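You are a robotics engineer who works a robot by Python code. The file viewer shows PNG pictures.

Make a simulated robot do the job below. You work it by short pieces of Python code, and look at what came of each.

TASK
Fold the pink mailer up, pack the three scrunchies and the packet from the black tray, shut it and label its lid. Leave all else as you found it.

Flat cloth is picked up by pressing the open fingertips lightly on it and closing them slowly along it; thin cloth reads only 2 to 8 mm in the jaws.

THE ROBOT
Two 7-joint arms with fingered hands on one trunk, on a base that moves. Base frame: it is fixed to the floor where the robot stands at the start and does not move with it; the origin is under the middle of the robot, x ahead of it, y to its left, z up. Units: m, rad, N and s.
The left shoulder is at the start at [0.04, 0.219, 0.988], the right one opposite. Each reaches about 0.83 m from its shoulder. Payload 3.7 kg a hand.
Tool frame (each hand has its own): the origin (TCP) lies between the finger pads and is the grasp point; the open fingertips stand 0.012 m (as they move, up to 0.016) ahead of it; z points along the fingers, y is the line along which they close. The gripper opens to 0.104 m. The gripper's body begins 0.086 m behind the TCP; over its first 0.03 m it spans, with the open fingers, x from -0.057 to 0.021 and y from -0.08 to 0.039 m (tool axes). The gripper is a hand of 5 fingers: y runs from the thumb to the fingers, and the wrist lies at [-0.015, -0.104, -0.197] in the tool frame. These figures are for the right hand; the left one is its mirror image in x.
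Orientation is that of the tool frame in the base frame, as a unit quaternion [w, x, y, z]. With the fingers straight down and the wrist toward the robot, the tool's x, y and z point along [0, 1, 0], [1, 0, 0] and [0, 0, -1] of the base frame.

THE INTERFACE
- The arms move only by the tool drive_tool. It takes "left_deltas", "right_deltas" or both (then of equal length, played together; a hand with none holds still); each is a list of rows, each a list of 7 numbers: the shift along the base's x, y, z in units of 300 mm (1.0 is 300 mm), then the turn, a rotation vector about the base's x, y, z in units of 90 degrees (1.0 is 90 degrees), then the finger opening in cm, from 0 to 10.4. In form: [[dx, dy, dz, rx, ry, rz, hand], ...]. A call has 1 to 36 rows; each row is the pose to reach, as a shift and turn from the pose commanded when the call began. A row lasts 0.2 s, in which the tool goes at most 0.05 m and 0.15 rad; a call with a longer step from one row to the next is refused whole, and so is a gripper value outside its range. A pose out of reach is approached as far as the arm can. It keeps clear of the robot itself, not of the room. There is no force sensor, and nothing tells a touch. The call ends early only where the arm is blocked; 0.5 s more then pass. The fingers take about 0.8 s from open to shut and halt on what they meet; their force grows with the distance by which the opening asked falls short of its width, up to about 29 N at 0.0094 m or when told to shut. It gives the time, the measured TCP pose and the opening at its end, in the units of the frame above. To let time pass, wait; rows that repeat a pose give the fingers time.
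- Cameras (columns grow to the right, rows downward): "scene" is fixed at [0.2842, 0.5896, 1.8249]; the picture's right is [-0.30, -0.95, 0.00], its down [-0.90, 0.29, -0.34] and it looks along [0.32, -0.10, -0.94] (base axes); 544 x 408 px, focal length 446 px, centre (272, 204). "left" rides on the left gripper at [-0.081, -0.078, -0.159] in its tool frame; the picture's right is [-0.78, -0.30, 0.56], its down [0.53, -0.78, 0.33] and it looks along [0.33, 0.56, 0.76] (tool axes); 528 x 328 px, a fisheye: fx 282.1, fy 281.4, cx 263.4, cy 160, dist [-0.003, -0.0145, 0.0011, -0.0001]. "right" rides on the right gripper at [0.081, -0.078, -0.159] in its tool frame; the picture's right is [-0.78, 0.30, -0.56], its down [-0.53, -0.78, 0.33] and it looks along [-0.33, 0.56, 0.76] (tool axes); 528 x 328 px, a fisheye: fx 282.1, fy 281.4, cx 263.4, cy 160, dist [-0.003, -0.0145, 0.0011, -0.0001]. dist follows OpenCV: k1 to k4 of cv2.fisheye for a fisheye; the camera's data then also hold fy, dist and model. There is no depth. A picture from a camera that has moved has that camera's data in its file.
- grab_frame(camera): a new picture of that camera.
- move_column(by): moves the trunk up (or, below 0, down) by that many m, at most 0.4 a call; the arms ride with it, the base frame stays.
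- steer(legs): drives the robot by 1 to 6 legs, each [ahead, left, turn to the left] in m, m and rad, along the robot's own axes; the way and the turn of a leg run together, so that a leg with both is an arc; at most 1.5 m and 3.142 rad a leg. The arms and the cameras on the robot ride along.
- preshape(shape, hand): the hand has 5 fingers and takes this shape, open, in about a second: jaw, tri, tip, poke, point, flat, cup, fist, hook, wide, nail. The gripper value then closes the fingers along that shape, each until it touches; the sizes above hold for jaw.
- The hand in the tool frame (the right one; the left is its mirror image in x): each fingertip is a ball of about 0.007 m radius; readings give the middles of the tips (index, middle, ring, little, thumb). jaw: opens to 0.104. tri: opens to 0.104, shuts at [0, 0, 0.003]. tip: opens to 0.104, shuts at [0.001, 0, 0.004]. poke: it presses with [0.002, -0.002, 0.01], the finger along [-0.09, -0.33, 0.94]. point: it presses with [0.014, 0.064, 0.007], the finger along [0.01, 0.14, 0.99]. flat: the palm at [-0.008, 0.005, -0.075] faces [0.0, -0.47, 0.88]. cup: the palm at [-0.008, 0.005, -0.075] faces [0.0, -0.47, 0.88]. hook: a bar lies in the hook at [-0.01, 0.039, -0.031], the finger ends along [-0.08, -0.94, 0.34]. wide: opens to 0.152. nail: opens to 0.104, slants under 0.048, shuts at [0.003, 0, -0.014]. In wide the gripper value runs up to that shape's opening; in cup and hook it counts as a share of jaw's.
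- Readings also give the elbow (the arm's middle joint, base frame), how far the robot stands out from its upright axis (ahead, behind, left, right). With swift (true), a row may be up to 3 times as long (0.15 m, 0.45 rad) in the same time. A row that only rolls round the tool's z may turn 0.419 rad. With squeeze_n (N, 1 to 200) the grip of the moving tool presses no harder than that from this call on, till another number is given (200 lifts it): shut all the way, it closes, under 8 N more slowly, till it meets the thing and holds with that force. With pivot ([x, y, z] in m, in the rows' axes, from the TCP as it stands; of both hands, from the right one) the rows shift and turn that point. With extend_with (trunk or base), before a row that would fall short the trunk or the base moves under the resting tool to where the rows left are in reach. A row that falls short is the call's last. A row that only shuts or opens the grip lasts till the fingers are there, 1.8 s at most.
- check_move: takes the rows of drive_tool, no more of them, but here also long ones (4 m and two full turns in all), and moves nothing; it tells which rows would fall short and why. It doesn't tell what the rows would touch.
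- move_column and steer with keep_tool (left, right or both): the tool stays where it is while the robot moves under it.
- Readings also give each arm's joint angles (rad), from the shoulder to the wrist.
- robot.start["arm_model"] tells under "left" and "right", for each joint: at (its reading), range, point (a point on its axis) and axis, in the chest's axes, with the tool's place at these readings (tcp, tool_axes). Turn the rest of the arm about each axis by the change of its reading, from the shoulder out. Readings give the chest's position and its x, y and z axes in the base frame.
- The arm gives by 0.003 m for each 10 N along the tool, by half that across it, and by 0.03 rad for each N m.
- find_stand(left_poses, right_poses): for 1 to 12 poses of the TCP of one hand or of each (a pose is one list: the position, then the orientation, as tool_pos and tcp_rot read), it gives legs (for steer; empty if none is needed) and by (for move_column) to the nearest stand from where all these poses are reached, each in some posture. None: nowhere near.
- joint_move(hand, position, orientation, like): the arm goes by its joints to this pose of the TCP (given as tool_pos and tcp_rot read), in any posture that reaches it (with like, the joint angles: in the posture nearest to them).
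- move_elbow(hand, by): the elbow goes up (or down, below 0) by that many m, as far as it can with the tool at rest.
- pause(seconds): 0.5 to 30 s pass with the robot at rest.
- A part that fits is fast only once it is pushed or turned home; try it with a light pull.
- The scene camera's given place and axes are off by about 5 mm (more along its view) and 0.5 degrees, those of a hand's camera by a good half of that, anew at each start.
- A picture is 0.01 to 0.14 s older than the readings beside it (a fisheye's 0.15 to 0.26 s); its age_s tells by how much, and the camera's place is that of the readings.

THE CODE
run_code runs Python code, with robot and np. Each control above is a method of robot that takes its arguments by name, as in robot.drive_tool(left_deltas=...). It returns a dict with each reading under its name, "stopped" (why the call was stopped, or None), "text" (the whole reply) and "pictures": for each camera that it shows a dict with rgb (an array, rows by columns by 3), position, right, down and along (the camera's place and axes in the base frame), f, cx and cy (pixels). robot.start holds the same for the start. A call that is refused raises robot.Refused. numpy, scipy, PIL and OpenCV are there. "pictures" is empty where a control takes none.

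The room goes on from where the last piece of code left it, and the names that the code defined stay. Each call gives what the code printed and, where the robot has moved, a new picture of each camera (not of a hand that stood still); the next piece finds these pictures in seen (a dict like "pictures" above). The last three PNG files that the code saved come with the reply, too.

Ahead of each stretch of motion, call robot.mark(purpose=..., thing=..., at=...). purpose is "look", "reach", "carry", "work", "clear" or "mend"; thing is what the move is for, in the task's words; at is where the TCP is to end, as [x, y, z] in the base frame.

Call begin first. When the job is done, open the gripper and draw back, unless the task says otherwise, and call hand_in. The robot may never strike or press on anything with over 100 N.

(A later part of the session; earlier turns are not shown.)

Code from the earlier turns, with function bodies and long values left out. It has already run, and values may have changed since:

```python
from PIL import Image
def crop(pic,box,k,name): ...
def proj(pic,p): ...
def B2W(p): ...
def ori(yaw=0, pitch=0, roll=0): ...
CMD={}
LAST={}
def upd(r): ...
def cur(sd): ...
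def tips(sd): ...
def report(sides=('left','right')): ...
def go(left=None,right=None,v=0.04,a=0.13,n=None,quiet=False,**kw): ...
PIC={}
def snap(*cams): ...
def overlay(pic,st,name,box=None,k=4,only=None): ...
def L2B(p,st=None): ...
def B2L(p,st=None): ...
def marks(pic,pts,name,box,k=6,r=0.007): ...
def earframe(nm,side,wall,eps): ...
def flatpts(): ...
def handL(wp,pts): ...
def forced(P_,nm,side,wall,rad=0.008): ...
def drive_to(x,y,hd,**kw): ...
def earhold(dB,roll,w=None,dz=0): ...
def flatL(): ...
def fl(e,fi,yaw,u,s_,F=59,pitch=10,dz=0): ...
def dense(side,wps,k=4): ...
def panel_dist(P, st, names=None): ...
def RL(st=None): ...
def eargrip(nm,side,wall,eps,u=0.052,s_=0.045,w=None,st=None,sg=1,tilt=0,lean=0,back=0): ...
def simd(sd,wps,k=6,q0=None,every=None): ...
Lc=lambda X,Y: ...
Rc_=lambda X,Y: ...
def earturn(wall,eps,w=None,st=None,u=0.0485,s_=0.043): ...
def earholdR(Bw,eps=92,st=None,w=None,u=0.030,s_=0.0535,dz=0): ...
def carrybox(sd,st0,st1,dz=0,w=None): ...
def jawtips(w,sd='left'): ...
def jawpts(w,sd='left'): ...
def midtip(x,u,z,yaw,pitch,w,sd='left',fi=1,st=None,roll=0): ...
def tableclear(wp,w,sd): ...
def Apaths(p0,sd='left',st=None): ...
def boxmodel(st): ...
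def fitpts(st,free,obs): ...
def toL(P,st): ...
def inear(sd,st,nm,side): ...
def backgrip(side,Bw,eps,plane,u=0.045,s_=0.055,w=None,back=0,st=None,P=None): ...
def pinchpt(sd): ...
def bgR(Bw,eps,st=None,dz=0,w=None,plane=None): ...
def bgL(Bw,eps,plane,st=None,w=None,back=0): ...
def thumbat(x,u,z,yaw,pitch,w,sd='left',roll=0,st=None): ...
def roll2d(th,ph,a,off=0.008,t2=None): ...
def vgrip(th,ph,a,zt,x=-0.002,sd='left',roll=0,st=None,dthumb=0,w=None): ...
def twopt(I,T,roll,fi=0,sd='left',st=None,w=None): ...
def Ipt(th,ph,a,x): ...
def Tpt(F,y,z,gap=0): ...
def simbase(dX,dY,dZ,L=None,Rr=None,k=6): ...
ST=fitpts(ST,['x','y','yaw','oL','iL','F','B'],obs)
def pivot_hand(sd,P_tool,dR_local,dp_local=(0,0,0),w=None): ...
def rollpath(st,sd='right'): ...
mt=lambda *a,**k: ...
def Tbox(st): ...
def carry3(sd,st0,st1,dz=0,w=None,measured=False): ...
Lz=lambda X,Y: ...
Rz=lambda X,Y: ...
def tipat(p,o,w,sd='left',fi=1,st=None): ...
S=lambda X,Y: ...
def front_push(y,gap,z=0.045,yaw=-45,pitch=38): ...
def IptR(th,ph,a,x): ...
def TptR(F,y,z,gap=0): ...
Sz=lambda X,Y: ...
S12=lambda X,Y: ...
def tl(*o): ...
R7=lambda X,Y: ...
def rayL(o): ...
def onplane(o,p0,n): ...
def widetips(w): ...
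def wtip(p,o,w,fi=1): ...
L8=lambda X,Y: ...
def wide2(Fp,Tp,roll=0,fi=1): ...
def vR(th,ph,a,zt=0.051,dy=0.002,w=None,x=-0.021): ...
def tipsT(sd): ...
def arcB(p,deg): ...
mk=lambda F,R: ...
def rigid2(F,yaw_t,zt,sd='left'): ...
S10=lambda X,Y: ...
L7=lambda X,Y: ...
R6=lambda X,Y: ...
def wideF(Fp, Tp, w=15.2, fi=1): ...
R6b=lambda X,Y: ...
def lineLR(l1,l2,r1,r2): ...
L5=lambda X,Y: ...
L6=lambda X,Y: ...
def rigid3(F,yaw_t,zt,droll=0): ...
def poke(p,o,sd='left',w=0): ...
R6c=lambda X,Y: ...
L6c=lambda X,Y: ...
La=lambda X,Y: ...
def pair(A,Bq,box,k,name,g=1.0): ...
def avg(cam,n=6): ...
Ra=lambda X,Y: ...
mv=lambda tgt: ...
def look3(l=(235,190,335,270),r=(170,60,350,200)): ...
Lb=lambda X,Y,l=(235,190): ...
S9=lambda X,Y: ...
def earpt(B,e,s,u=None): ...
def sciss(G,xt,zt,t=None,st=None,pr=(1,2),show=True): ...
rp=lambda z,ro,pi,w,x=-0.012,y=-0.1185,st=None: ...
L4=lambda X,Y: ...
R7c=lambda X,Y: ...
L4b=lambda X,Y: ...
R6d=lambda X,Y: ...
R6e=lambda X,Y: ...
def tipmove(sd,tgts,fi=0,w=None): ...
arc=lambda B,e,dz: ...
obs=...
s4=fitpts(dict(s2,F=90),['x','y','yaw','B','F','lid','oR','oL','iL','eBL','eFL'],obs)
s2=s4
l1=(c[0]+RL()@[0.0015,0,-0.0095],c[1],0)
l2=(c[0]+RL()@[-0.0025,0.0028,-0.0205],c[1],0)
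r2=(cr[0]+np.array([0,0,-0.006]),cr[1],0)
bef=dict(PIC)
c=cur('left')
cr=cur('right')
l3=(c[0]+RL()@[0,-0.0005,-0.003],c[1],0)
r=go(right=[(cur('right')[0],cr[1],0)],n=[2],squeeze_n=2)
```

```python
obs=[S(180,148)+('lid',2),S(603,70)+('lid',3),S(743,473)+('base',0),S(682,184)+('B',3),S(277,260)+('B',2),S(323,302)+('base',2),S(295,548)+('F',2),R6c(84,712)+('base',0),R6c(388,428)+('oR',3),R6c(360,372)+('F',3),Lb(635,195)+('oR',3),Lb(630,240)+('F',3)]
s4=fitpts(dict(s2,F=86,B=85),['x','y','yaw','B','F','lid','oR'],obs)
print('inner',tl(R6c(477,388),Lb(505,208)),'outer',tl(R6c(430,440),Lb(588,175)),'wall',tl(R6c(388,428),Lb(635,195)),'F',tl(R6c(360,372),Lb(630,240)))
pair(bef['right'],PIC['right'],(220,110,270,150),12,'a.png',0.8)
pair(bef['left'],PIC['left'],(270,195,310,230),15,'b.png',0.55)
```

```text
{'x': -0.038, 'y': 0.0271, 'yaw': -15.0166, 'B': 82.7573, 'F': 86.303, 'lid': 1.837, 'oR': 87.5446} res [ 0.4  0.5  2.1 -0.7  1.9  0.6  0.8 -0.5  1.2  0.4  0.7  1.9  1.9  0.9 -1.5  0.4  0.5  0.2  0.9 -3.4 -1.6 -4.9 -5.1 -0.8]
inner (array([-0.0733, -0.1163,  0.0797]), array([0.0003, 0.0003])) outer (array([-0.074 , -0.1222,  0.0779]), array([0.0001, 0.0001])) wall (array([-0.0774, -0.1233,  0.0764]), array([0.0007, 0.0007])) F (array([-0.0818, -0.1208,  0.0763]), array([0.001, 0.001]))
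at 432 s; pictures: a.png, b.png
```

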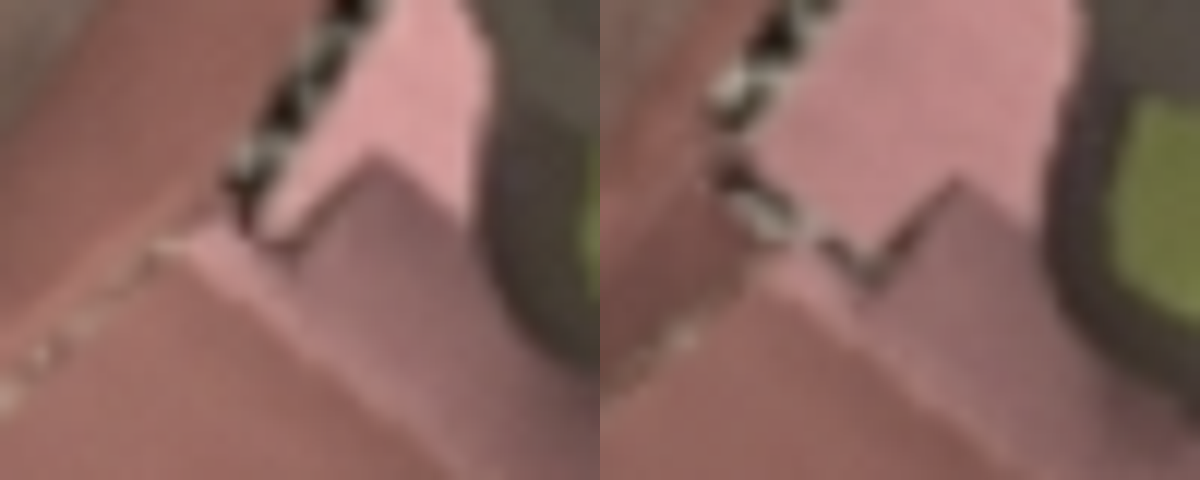

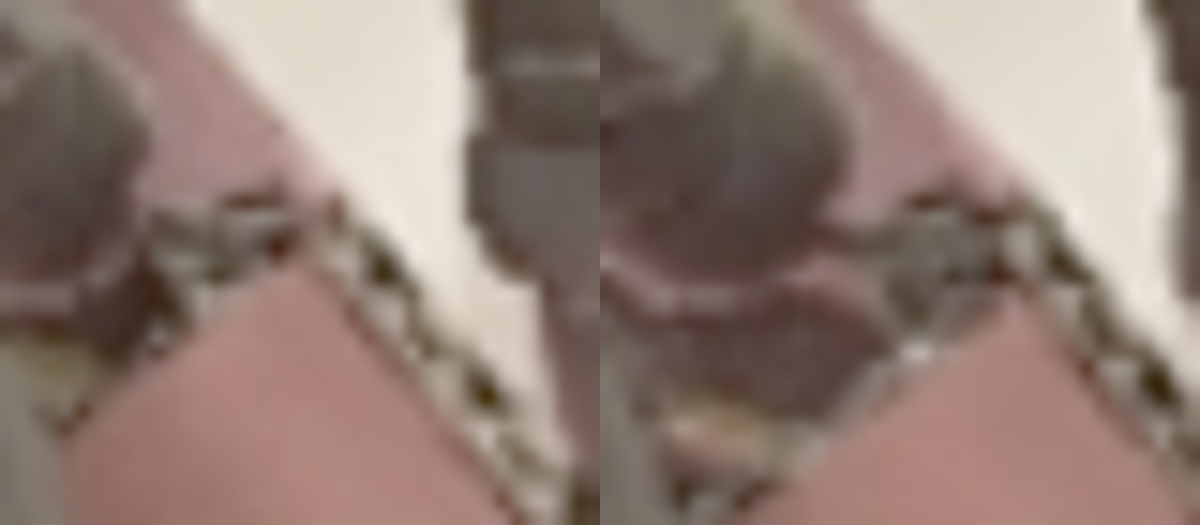

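```python
ST.update(x=-0.0365,y=0.028,yaw=-15.2,B=84,F=86);s2.update({k:ST[k] for k in ('x','y','yaw','B','F')})
c=cur('left');cr=cur('right')
rh=(L2B([-0.021,-0.1165,0.047]),RL()@ori(90,2,0),0)
robot.mark(purpose='look',thing='tabs and slots of the right wall of the pink mailer',at=list(map(float,B2W(poke((0.0,0.0,0.02),(-45,8,0))[0]))))
r=go(right=[rh],n=[3],quiet=True)
un=(c[0]+RL()@[0.004,-0.003,0.013],c[1],0)
up=(c[0]+RL()@[-0.004,0.0,0.032],c[1],0)
Wp=[un,up,poke((-0.05,-0.05,0.125),(-32,30,0)),poke((-0.012,-0.005,0.085),(-45,12,0)),poke((-0.003,0.0,0.02),(-45,8,0))]
simd('left',Wp)
for w in Wp[2:]:
    Q=handL(w,[[.058,.041,-.05],[.058,.02,-.1],[-.023,.041,-.05],[0,-.055,-.09],[-.081,-.078,-.159],[.015,-.104,-.197]]);print(Q.round(3).tolist())
r=go(left=Wp,v=[0.008,0.025,0.04,0.04,0.03],a=0.13,squeeze_n=7.5)
print(B2L(tips('right')).round(4).tolist(),LAST['right_width'])
snap('scene','left','right')
crop(PIC['left'],(0,0,528,328),2,'b.png')
u,v=proj(PIC['left'],B2W(L2B([0,-0.113,0.005])));print(u,v);u=int(u);v=int(v)
im=PIC['left']['rgb'].astype(float)[max(v-70,0):v+70,u-70:u+70];im=255*(im/255)**0.6
Image.fromarray(im.astype('uint8')).resize((im.shape[1]*8,im.shape[0]*8),Image.BICUBIC).save('c.png')
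```

```text
>> right joints allow a turn about the tool's z of: [2.793, -0.349]
left [-0.125 -0.06   0.087] [ 0.63  0.25 -0.87  1.65  0.14 -0.54  0.5 ] e 0.0 elb [-0.47  0.3   0.1 ] wr [-0.28  0.08  0.16]
left [-0.132 -0.055  0.106] [ 0.64  0.28 -0.87  1.72  0.16 -0.6   0.5 ] e 0.0 elb [-0.46  0.31  0.1 ] wr [-0.29  0.09  0.18]
left [-0.098 -0.004  0.128] [ 1.03  0.48 -1.08  1.56  0.93 -0.6   0.16] e 0.0 elb [-0.41  0.36  0.2 ] wr [-0.22  0.15  0.25]
left [-0.048  0.029  0.088] [ 1.22  0.27 -1.08  0.93  1.53 -0.92 -0.63] e 0.0 elb [-0.36  0.3   0.24] wr [-0.11  0.16  0.26]
left [-0.038  0.031  0.023] [ 1.19  0.14 -1.08  0.65  1.55 -0.9  -0.82] e 0.0 elb [-0.36  0.26  0.23] wr [-0.09  0.15  0.2 ]
[[-0.011, -0.003, 0.191], [-0.048, 0.02, 0.224], [-0.054, -0.072, 0.191], [-0.129, 0.003, 0.178], [-0.219, -0.037, 0.226], [-0.203, 0.066, 0.246]]
[[0.051, 0.018, 0.146], [0.029, 0.04, 0.19], [-0.007, -0.039, 0.146], [-0.063, 0.049, 0.165], [-0.146, 0.018, 0.228], [-0.102, 0.109, 0.259]]
[[0.063, 0.02, 0.079], [0.043, 0.04, 0.125], [0.005, -0.037, 0.079], [-0.05, 0.05, 0.105], [-0.13, 0.016, 0.17], [-0.084, 0.106, 0.204]]
>> left joints allow a turn about the tool's z of: [0.175, -1.92]
t 436.1 stopped None
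left p [-0.0382  0.0318  0.0221] err [-0.0002  0.0005 -0.0012] rot err [-0.2 -0.3 -0.2] w 0.0 q [ 1.21  0.16 -1.17  0.69  1.62 -0.87 -0.8 ] elbow [-0.36  0.27  0.24]
[[-0.0269, -0.1052, 0.0436], [-0.0099, -0.104, 0.0456], [0.0059, -0.1053, 0.0489], [0.0213, -0.1053, 0.0605], [-0.0211, -0.1278, 0.0447]] 0.0102
330.59953743446454 89.07085697019828
at 436 s; pictures: scene, right, left, b.png, c.png
```

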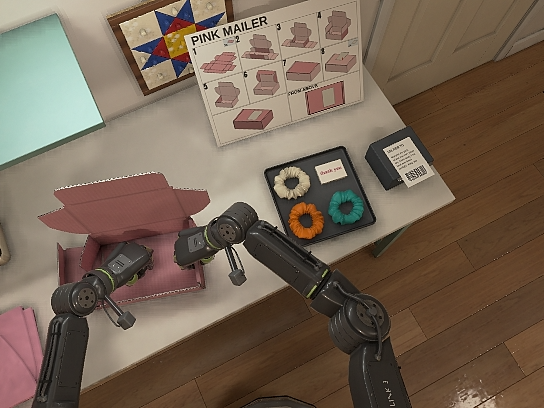

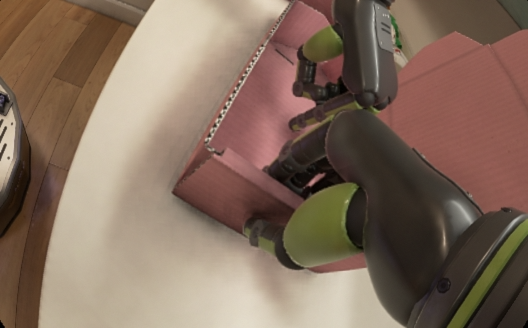

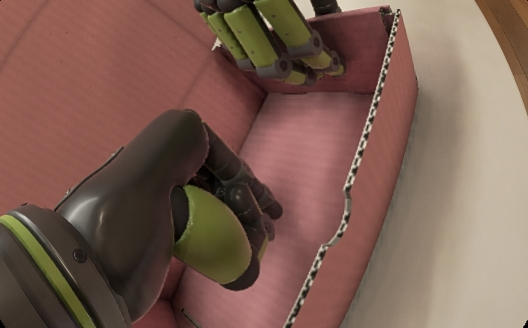

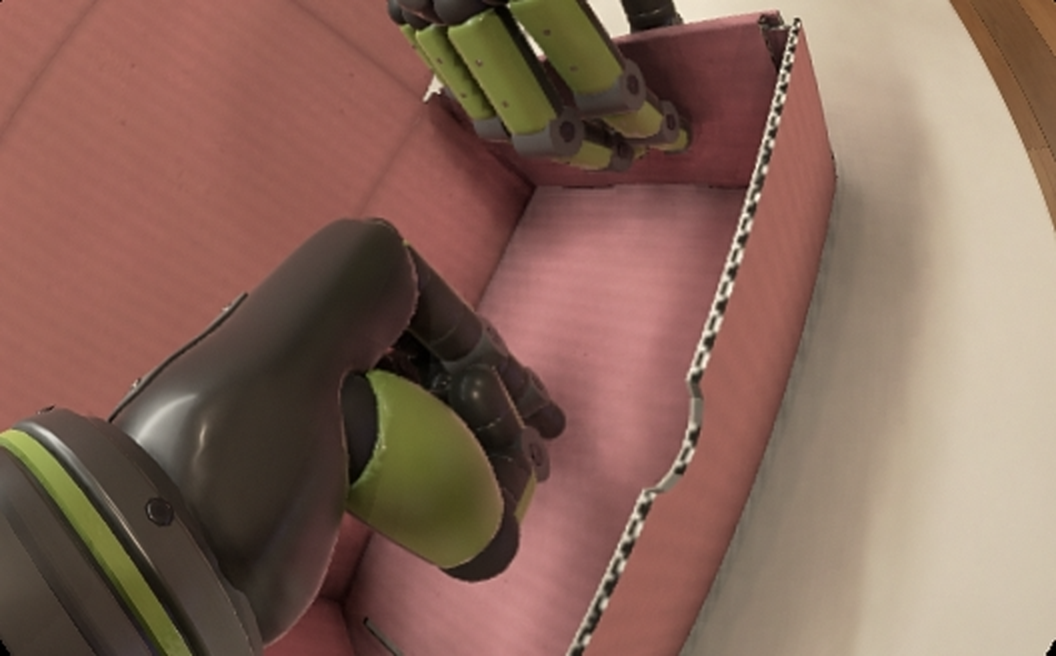

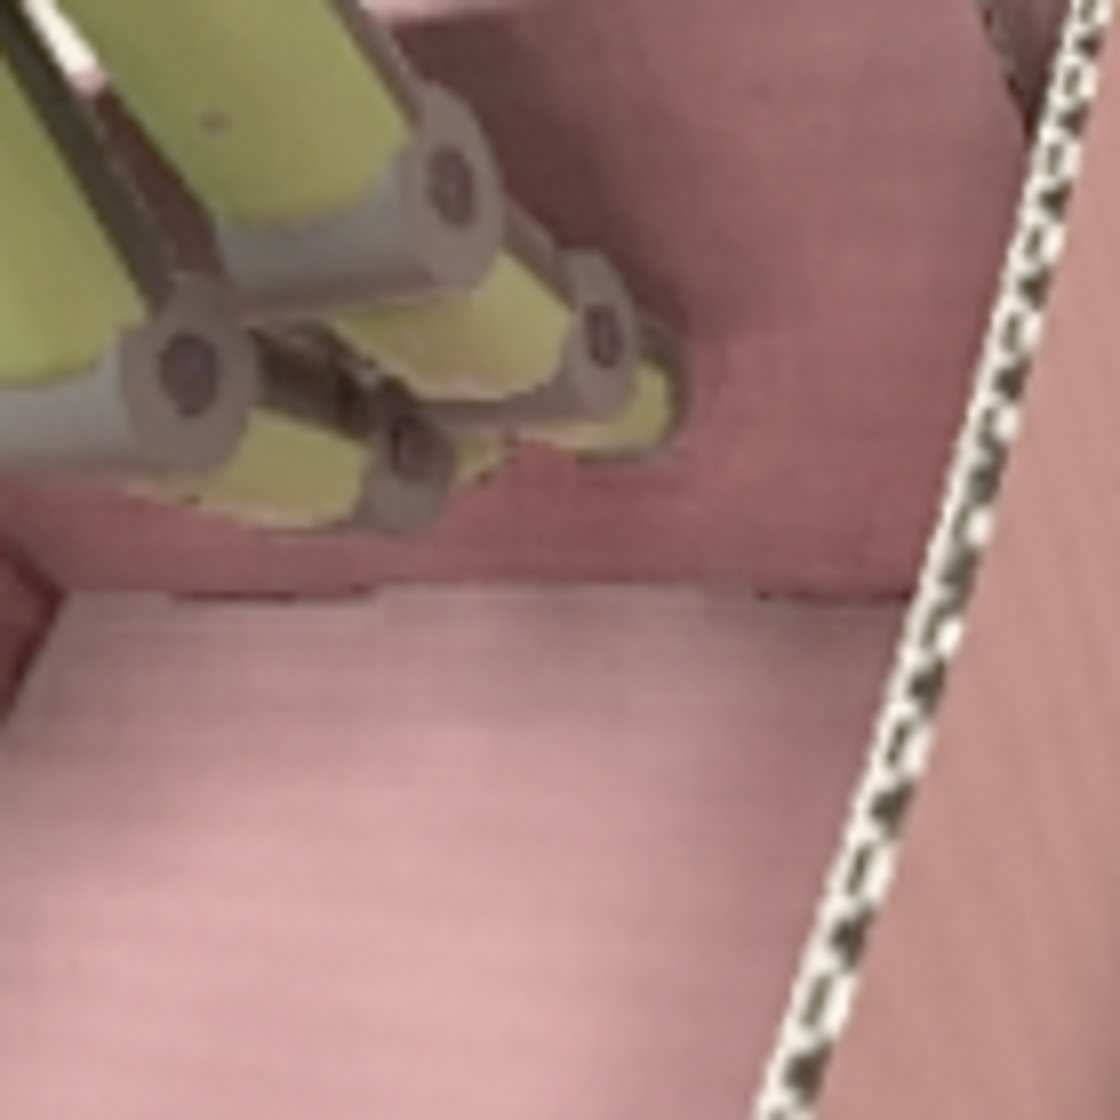

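```python
im=PIC['left']['rgb'].astype(float)[80:106,260:380];im=np.clip((im-25)*1.9,0,255)
A=np.array(Image.fromarray(im.astype('uint8')).resize((120*9,26*24),Image.BICUBIC));Image.fromarray(A).save('a.png')
g=PIC['left']['rgb'].astype(float)
for nm,(u0,u1) in {'end':(270,280),'tabB1':(284,292),'tabB2':(296,304),'mid1':(311,322),'mid2':(335,350),'tabF1':(357,364),'tabF2':(365,372)}.items():
    print(nm,g[86:101,u0:u1,0].mean(1).round(0).astype(int).tolist(),g[86:101,u0:u1,1].mean(1).round(0).astype(int).tolist())
obs=[Lc(534,185)+('base',1),Lc(836,172)+('base',0),Lc(798,20)+('F',3),Lc(343,600)+('base',2),Lc(430,97)+('B',3),(PIC['right'],172.5,192)+('base',0),(PIC['right'],215,153.5)+('oR',3),(PIC['right'],206,146)+('F',3),(PIC['right'],295,0.5)+('F',2)]
s4=fitpts(dict(s2,oR=90),['x','y','yaw','B','F','oR'],obs[1:])
for y,z in [(-0.113,0.004),(-0.1108,0.004),(-0.113,0.0065),(-0.1155,0.004)]:
    print(y,z,[np.round(proj(PIC['left'],B2W(L2B([x,y,z],s4))),1).tolist() for x in (0.0765,0.056,0.025,-0.025)])
crop(PIC['left'],(360,0,420,50),16,'b.png')
```

```text
end [84, 81, 80, 78, 76, 73, 72, 84, 86, 87, 89, 93, 91, 94, 95] [43, 40, 40, 40, 39, 38, 38, 52, 56, 56, 58, 62, 59, 60, 61]
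tabB1 [97, 92, 90, 90, 88, 84, 78, 57, 84, 108, 112, 120, 116, 118, 121] [51, 48, 47, 47, 46, 44, 42, 25, 52, 74, 75, 80, 76, 77, 79]
tabB2 [90, 89, 88, 88, 86, 83, 77, 71, 93, 123, 126, 132, 128, 129, 133] [54, 49, 46, 46, 45, 44, 41, 37, 59, 86, 85, 89, 85, 85, 87]
mid1 [88, 92, 95, 93, 90, 90, 107, 122, 119, 122, 125, 132, 137, 138, 136] [46, 48, 50, 48, 47, 49, 67, 82, 79, 81, 83, 88, 90, 90, 89]
mid2 [89, 88, 88, 87, 81, 79, 94, 104, 107, 105, 110, 112, 116, 119, 120] [44, 44, 44, 44, 41, 41, 58, 68, 70, 68, 72, 73, 76, 79, 79]
tabF1 [94, 93, 92, 92, 92, 83, 74, 63, 70, 79, 80, 83, 85, 89, 93] [48, 46, 45, 46, 47, 41, 37, 31, 41, 50, 50, 51, 52, 55, 57]
tabF2 [93, 93, 91, 88, 87, 82, 72, 63, 66, 79, 79, 83, 86, 88, 91] [45, 46, 45, 42, 43, 40, 35, 30, 36, 49, 47, 50, 52, 52, 55]
{'x': -0.0337, 'y': 0.0276, 'yaw': -16.452, 'B': 77.8032, 'F': 84.7984, 'oR': 90.4562} res [ 0.7  0.  -1.1 -4.1 -2.3  0.9 -1.6 -2.9 -0.1  0.   0.3  0.2 -0.6 -1.1  0.9 -1. ]
-0.113 0.004 [[268.0, 91.3], [282.6, 90.8], [307.7, 90.3], [356.3, 90.3]]
-0.1108 0.004 [[267.1, 93.0], [281.8, 92.6], [306.8, 92.2], [355.5, 92.4]]
-0.113 0.0065 [[266.6, 89.9], [281.2, 89.3], [306.3, 88.7], [355.1, 88.4]]
-0.1155 0.004 [[269.0, 89.4], [283.6, 88.8], [308.6, 88.2], [357.1, 87.9]]
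at 436 s; pictures: a.png, b.png
```

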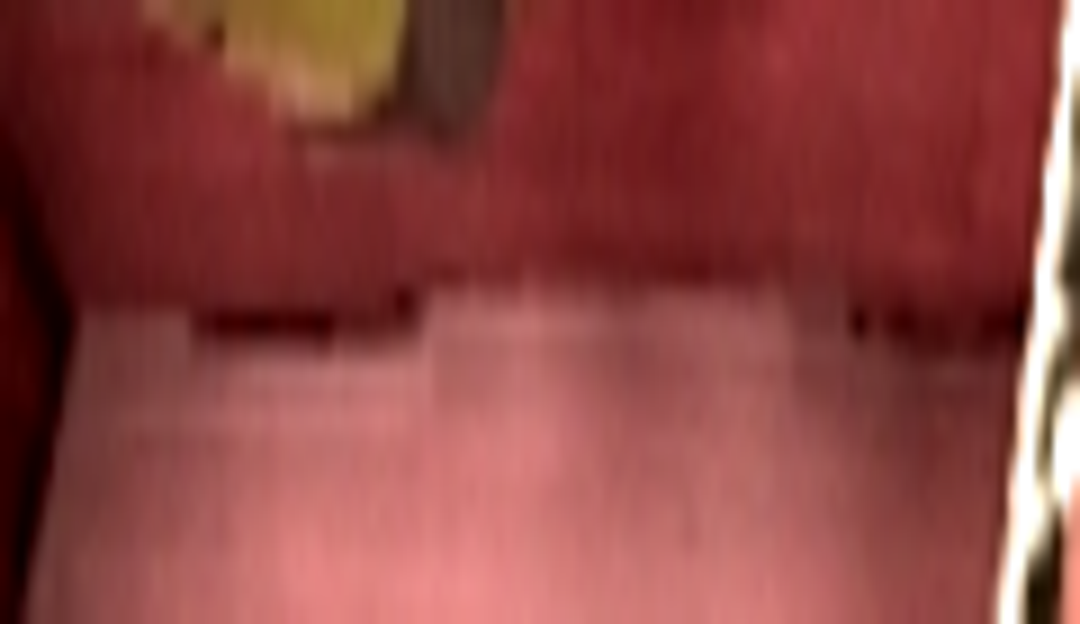

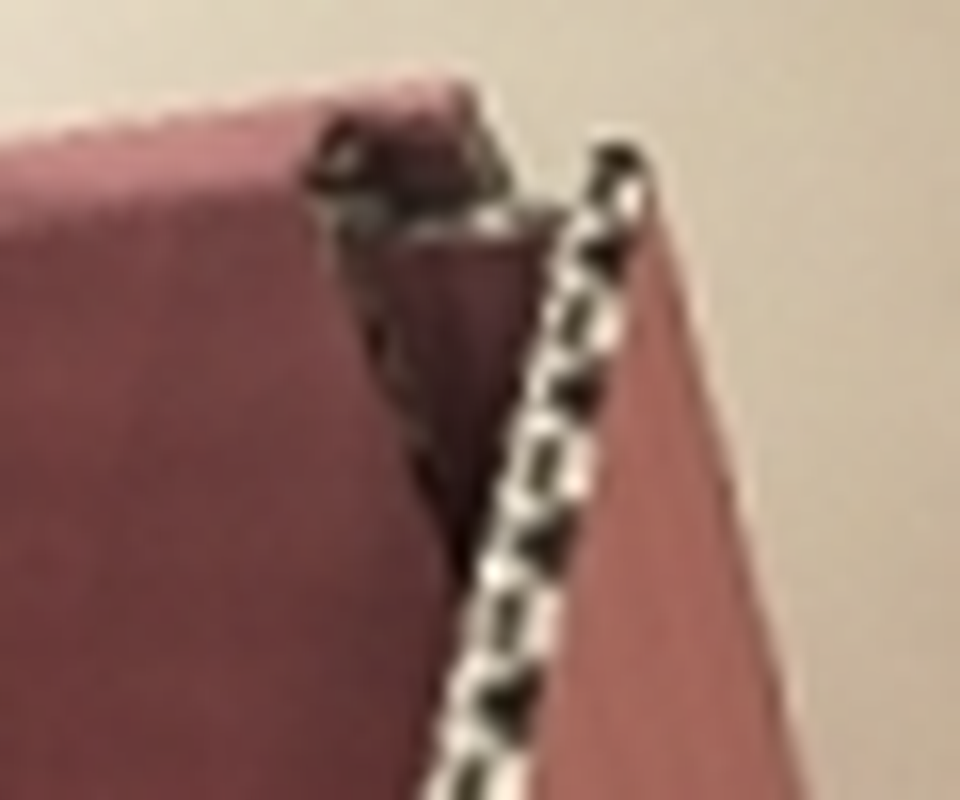

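```python
def footview(name,pics):
    ims=[]
    for P in pics:
        im=P['rgb'].astype(float)[82:104,260:380];im=np.clip((im-25)*1.9,0,255)
        ims.append(np.array(Image.fromarray(im.astype('uint8')).resize((120*9,22*16),Image.BICUBIC)))
    Image.fromarray(np.vstack(ims)).save(name)
def prof(P,r0=86,r1=101):
    g=P['rgb'].astype(float)
    for nm,(u0,u1) in {'end':(271,279),'tabB1':(285,292),'tabB2':(296,303),'mid1':(312,322),'mid2':(335,350),'tabF':(359,370)}.items():
        print(nm.ljust(6),g[r0:r1,u0:u1,1].mean(1).round(0).astype(int).tolist())
p7=PIC['left']
r=go(right=[cur('right')],n=[3],squeeze_n=29)
snap('left');p29=PIC['left'];prof(p29)
print(B2L(tips('right')).round(4).tolist(),LAST['right_width'])
footview('a.png',[p7,p29])
```

```text
>> right joints allow a turn about the tool's z of: [2.793, -0.349]
t 437.1 stopped None
right p [-0.0882 -0.0772  0.0464] err [-0.0009  0.0017 -0.0006] rot err [ 0.2 -0.2 -0.1] w 0.0059 q [ 1.19  0.38 -1.09  0.93  1.62 -1.18 -0.95] elbow [-0.38 -0.3   0.24]
end    [73, 76, 73, 75, 76, 78, 80, 83, 81, 81, 82, 85, 87, 88, 89]
tabB1  [86, 91, 88, 89, 91, 93, 95, 98, 99, 98, 98, 98, 100, 101, 103]
tabB2  [97, 99, 94, 92, 95, 96, 96, 98, 99, 100, 101, 101, 102, 102, 102]
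mid1   [72, 88, 86, 82, 85, 89, 91, 92, 93, 91, 90, 91, 93, 95, 98]
mid2   [46, 46, 47, 48, 62, 68, 69, 70, 73, 73, 76, 78, 81, 83, 86]
tabF   [110, 113, 121, 129, 128, 118, 102, 98, 100, 101, 101, 100, 100, 100, 100]
[[-0.028, -0.1042, 0.0424], [-0.0124, -0.1043, 0.0432], [0.0047, -0.1073, 0.0476], [0.0201, -0.1066, 0.0598], [-0.0254, -0.1225, 0.044]] 0.0059
at 437 s; pictures: scene, right, a.png
```

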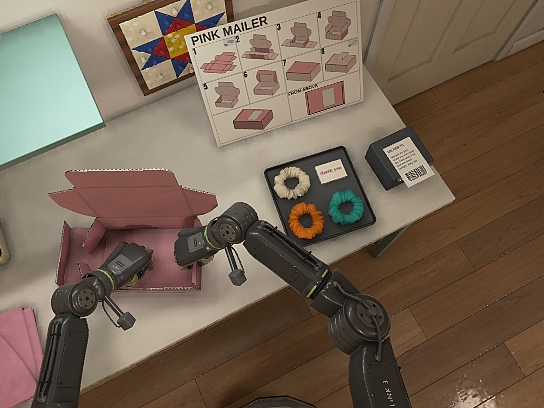

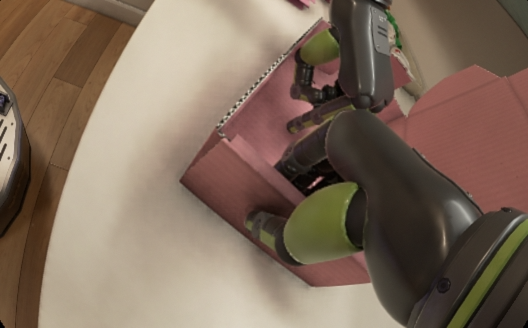

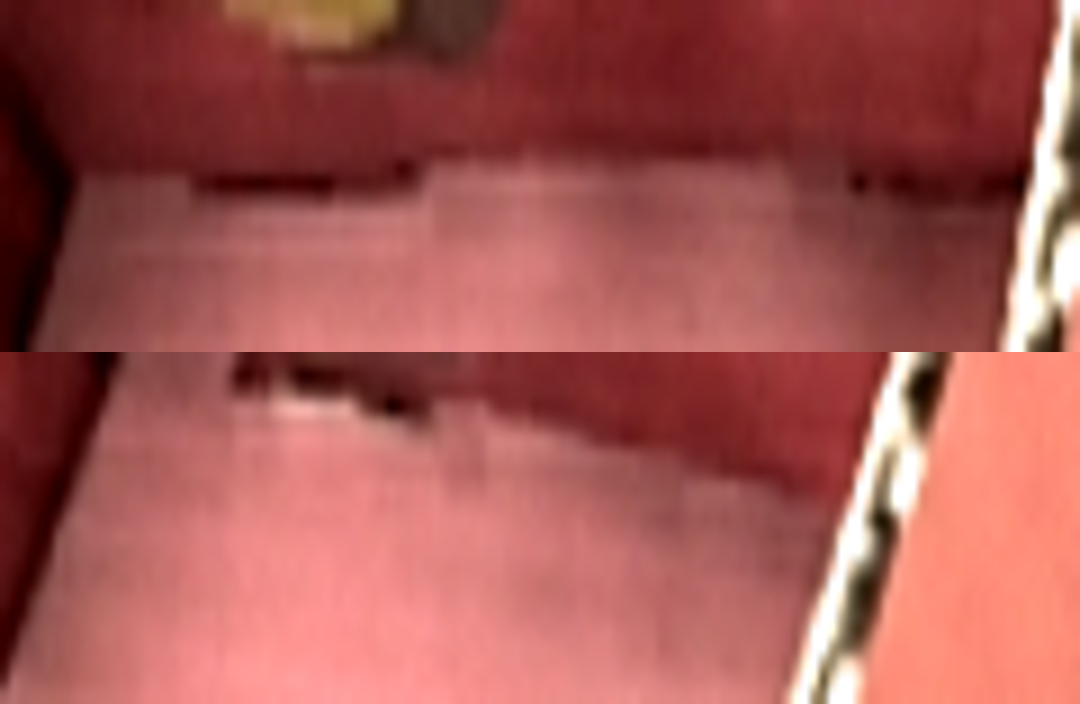

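```python
snap('scene','left','right')
crop(PIC['scene'],(20,160,320,378),4,'a.png');crop(PIC['left'],(0,0,528,328),2,'b.png')
im=PIC['left']['rgb'].astype(float)[66:102,268:360];im=np.clip((im-20)*1.8,0,255)
Image.fromarray(im.astype('uint8')).resize((92*12,36*20),Image.BICUBIC).save('c.png')
g=PIC['left']['rgb'].astype(float)
for u in (281,283,289,293,297,301,305,311,316,325):
    print(u,g[74:92,u-1:u+2,1].mean(1).round(0).astype(int).tolist())
```

```text
281 [53, 52, 63, 61, 54, 46, 46, 50, 65, 66, 68, 70, 75, 81, 81, 81, 81, 83]
283 [54, 57, 71, 69, 63, 56, 51, 48, 69, 70, 71, 73, 74, 82, 82, 83, 83, 85]
289 [87, 88, 86, 87, 90, 85, 62, 44, 42, 41, 62, 89, 86, 92, 87, 89, 91, 93]
293 [92, 92, 92, 90, 90, 92, 90, 62, 43, 29, 60, 117, 99, 101, 97, 94, 95, 96]
297 [95, 94, 93, 92, 91, 91, 92, 70, 48, 31, 52, 107, 99, 99, 95, 92, 93, 96]
301 [82, 86, 89, 90, 92, 88, 50, 52, 48, 42, 41, 49, 93, 98, 94, 93, 97, 95]
305 [41, 42, 45, 45, 47, 45, 47, 53, 51, 45, 40, 33, 68, 88, 92, 90, 94, 95]
311 [24, 29, 35, 40, 45, 48, 51, 56, 58, 54, 50, 72, 80, 81, 81, 80, 84, 91]
316 [55, 52, 48, 50, 53, 49, 48, 48, 48, 49, 46, 50, 74, 91, 89, 85, 89, 90]
325 [55, 50, 53, 52, 50, 50, 51, 50, 46, 46, 48, 46, 46, 59, 77, 74, 75, 79]
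at 437 s; pictures: a.png, b.png, c.png
```

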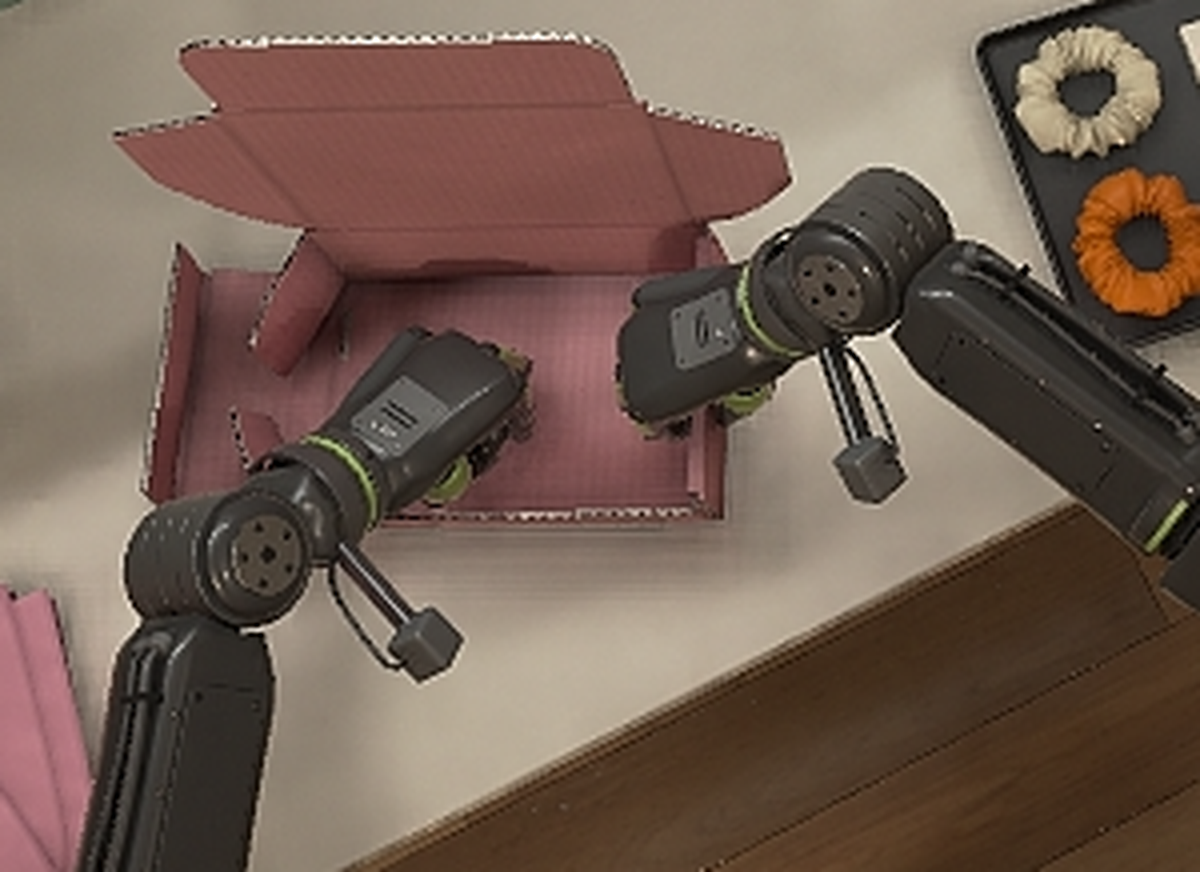

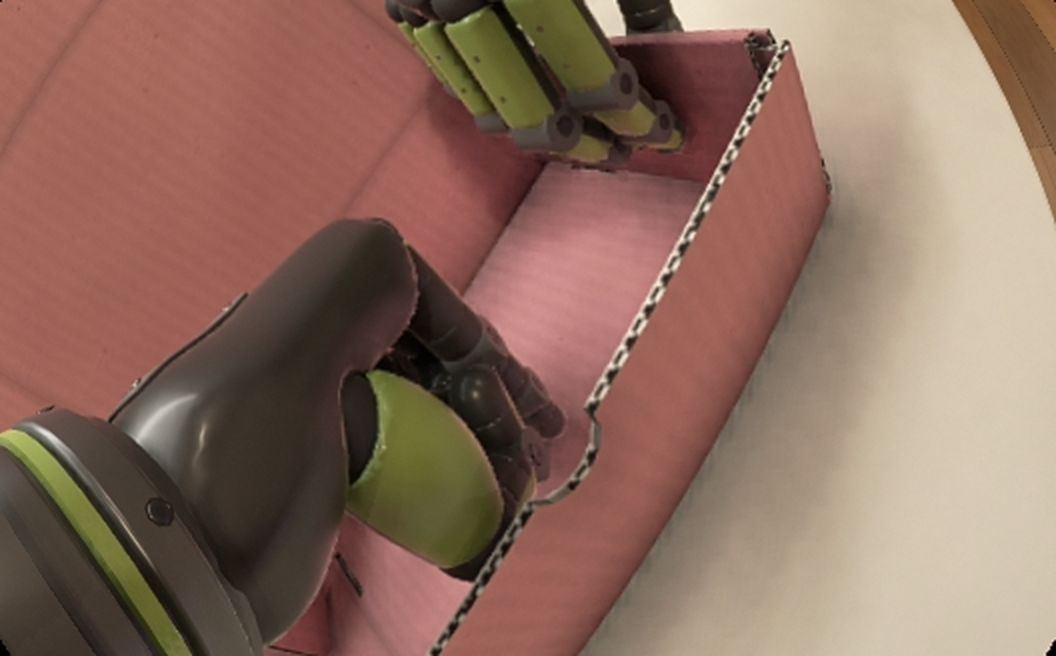

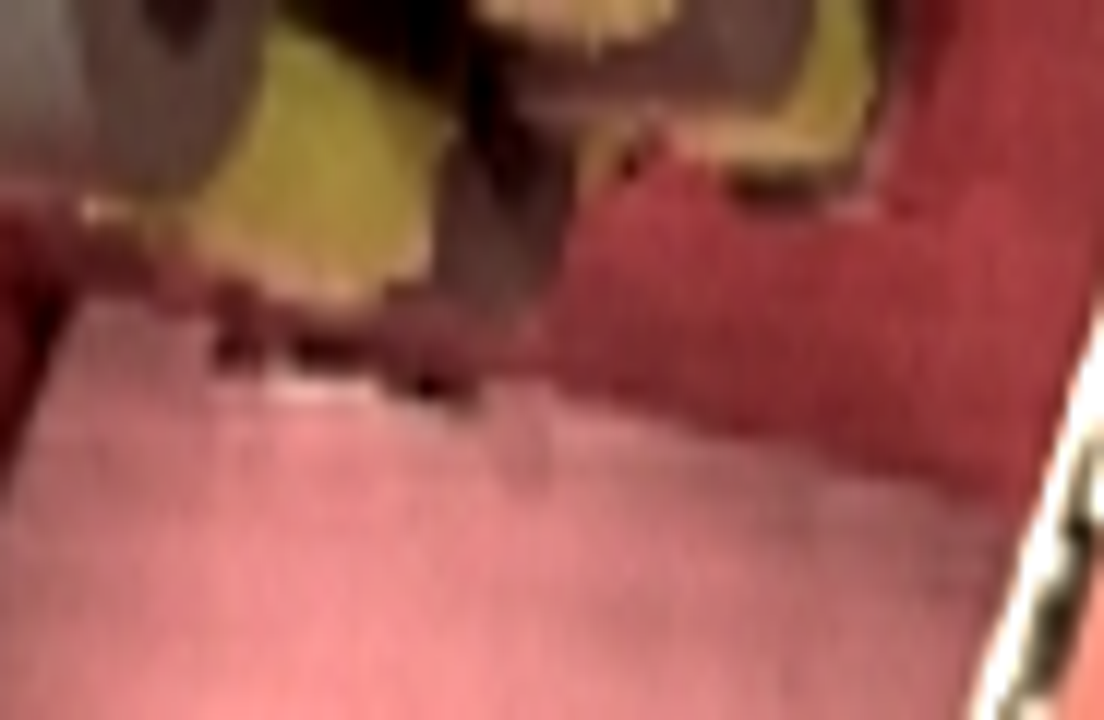

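```python
S2=lambda X,Y:(PIC['scene'],20+X/4,160+Y/4)
obs=[S2(220,112)+('lid',2),S2(642,104)+('lid',3),S2(725,520)+('base',0),S2(704,222)+('B',3),S2(307,231)+('B',2),S2(346,279)+('base',2),S2(178,243)+('iL',2),S2(252,347)+('eBL',3),S2(285,377)+('eBL',1),S2(233,410)+('eFL',3),S2(207,268)+('oL',2),
     Lc(832,195)+('base',0),Lc(787,42)+('F',3),(PIC['right'],179.5,180)+('base',0),(PIC['right'],222,137.5)+('oR',3),(PIC['right'],218,131)+('F',3),(PIC['right'],321,18)+('F',2)]
s4=fitpts(dict(s2,x=-0.02,y=0.02,yaw=-25,oR=90),['x','y','yaw','B','F','lid','oR','oL','iL','eBL','eFL','rx','z'],obs)
print(B2L(tips('right'),s4).round(4).tolist(),B2L(tips('left'),s4)[0].round(4))
overlay(PIC['scene'],s4,'a.png',(20,160,240,330),5)
```

```text
{'x': -0.0176, 'y': 0.0211, 'yaw': -25.3584, 'B': 83.6669, 'F': 85.9232, 'lid': 1.006, 'oR': 90.2546, 'oL': 22.0116, 'iL': 80.5618, 'eBL': 65.8921, 'eFL': 60.3936, 'rx': 0.0397, 'z': 0.0034} res [-0.7  0.3  0.5 -0.4 -0.  -0.3  1.3 -0.3  0.  -0.   0.1  0.4  0.  -0.5 -0.5  0.5  0.5 -0.4  0.1  0.3  1.8  0.5  0.2  1.7 -2.3 -0.5 -1.  -0.3  0.7
  0.6 -1.3 -0.7 -0.1 -0.6]
[[-0.0292, -0.1094, 0.0424], [-0.0139, -0.1067, 0.0432], [0.0035, -0.1066, 0.0476], [0.0186, -0.1032, 0.0598], [-0.0235, -0.1269, 0.044]] [-0.0249 -0.001   0.0201]
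at 437 s; pictures: a.png
```

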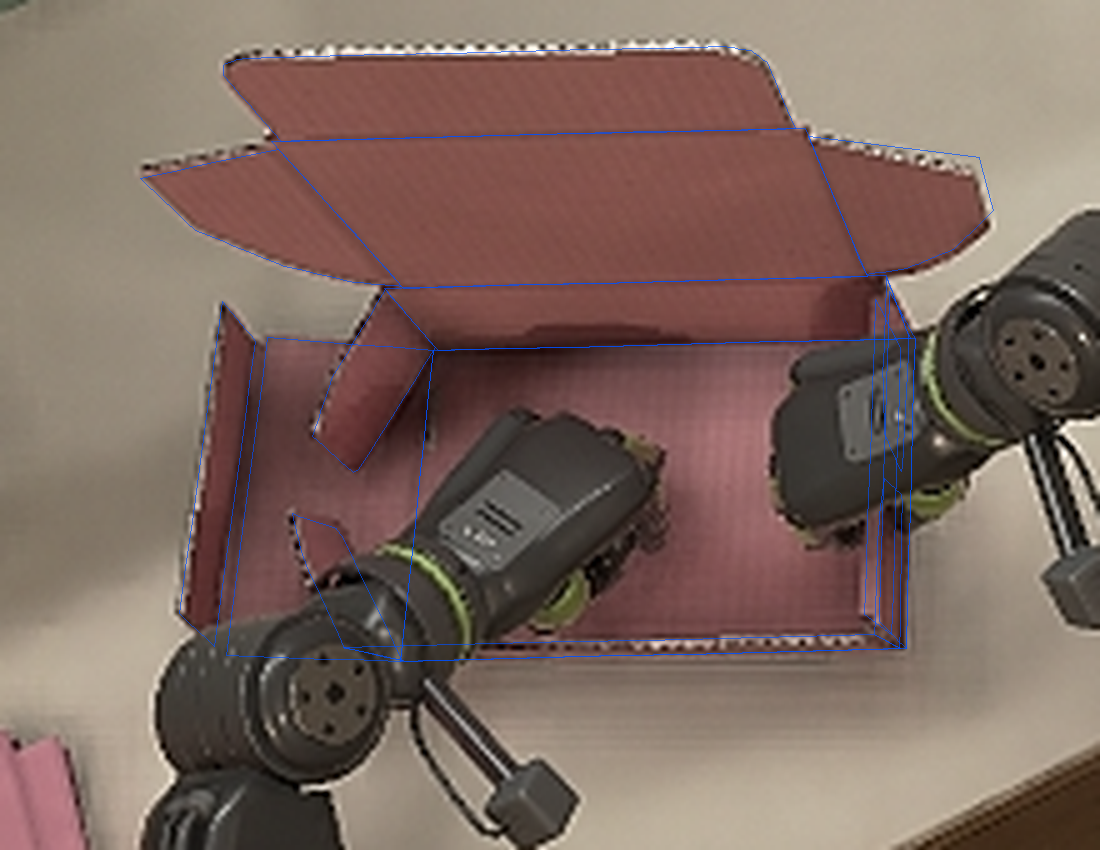

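```python
ST.update({k:s4[k] for k in ('x','y','yaw','B','F','eBL','eFL','lid','oL','iL')});s2=dict(s4,rx=0,z=0.003)
ST1=dict(ST,x=-0.068,y=0.038,yaw=-8.0)
cl=cur('left');cr=cur('right');t=B2L(tips('left'))[0]
dn=(cl[0]+RL()@[0.004,0.012,0.0075-t[2]],cl[1],0)
pl=B2L(dn[0]);Rl=RL().T@dn[1];pr=np.array([-0.021,-0.1185,0.047])
WL=[dn];WR=[(L2B(pr),RL()@ori(94,2,0),0)]
for s in (0.5,1.0):
    st=dict(ST,**{k:ST[k]+(ST1[k]-ST[k])*s for k in ('x','y','yaw')})
    WL.append((L2B(pl,st),RL(st)@Rl,0));WR.append((L2B(pr,st),RL(st)@ori(90,2,0),0))
hov=(L2B([-0.012,0.115,0.135],ST1),RL(ST1)@ori(0,6,-5),0)
up=(L2B(pl+[0.004,0.012,0.08],ST1),RL(ST1)@ori(-25,8,0),0)
simd('left',WL+[up,hov]);simd('right',WR)
robot.mark(purpose='mend',thing='pink mailer: turn it back square',at=list(map(float,B2W(WL[-1][0]))))
r=go(left=WL,right=WR,n=[2,3,3],squeeze_n=8,quiet=True)
robot.mark(purpose='reach',thing='left ears of the pink mailer',at=list(map(float,B2W(hov[0]))))
r=go(left=[up,hov],v=0.035,a=0.13)
ST.update(ST1)
r=robot.preshape(shape='tip',hand='left');upd(r);CMD['left'][2]=10.4
print(LAST['left_fingertips'],LAST['left_width'])
snap('scene','left','right')
crop(PIC['scene'],(20,170,320,388),4,'a.png');crop(PIC['left'],(0,0,528,328),2,'b.png');crop(PIC['right'],(0,0,528,328),2,'c.png')
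```

```text
left [-0.029  0.04   0.011] [ 1.21  0.11 -1.13  0.54  1.66 -0.88 -0.92] e 0.0 elb [-0.36  0.25  0.24] wr [-0.08  0.16  0.19]
left [-0.057  0.047  0.011] [ 1.16  0.32 -1.26  0.99  1.43 -0.74 -0.4 ] e 0.0 elb [-0.37  0.32  0.22] wr [-0.13  0.16  0.19]
left [-0.085  0.053  0.011] [ 1.12  0.43 -1.31  1.27  1.11 -0.72  0.08] e 0.0 elb [-0.39  0.35  0.22] wr [-0.17  0.15  0.19]
left [-0.079  0.064  0.091] [ 1.23  0.47 -1.26  1.42  0.97 -0.92  0.4 ] e 0.0 elb [-0.38  0.36  0.25] wr [-0.18  0.15  0.27]
left [-0.064  0.154  0.135] [ 1.27  0.6  -1.18  1.5   0.87 -1.13  0.78] e 0.0 elb [-0.39  0.4   0.27] wr [-0.18  0.2   0.32]
right [-0.087 -0.077  0.047] [ 1.18  0.41 -1.1   1.02  1.57 -1.11 -0.79] e 0.0 elb [-0.38 -0.31  0.23] wr [-0.11 -0.19  0.24]
right [-0.097 -0.078  0.047] [ 1.17  0.41 -1.1   1.02  1.6  -1.15 -0.87] e 0.0 elb [-0.38 -0.31  0.23] wr [-0.11 -0.19  0.24]
right [-0.105 -0.076  0.047] [ 1.19  0.38 -1.08  0.95  1.66 -1.24 -1.05] e 0.0 elb [-0.38 -0.3   0.24] wr [-0.11 -0.19  0.24]
>> left joints allow a turn about the tool's z of: [1.047, -2.269]
>> right joints allow a turn about the tool's z of: [3.142, -0.349]
>> left joints allow a turn about the tool's z of: [1.571, -1.92]
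t 441.9 stopped None
left p [-0.0658  0.1561  0.1322] err [-0.0019  0.0025 -0.0028] rot err [ 0.2 -0.2  0. ] w 0.0 q [ 1.34  0.63 -1.3   1.51  0.91 -1.08  0.83] elbow [-0.4   0.41  0.29]
[[0.0001, 0.0554, 0.0032], [0.0093, -0.0047, -0.0468], [0.0252, -0.0059, -0.0549], [0.0363, -0.0078, -0.0605], [0.0001, -0.0563, 0.0022]] 0.0949
at 443 s; pictures: scene, right, left, a.png, b.png, c.png
```

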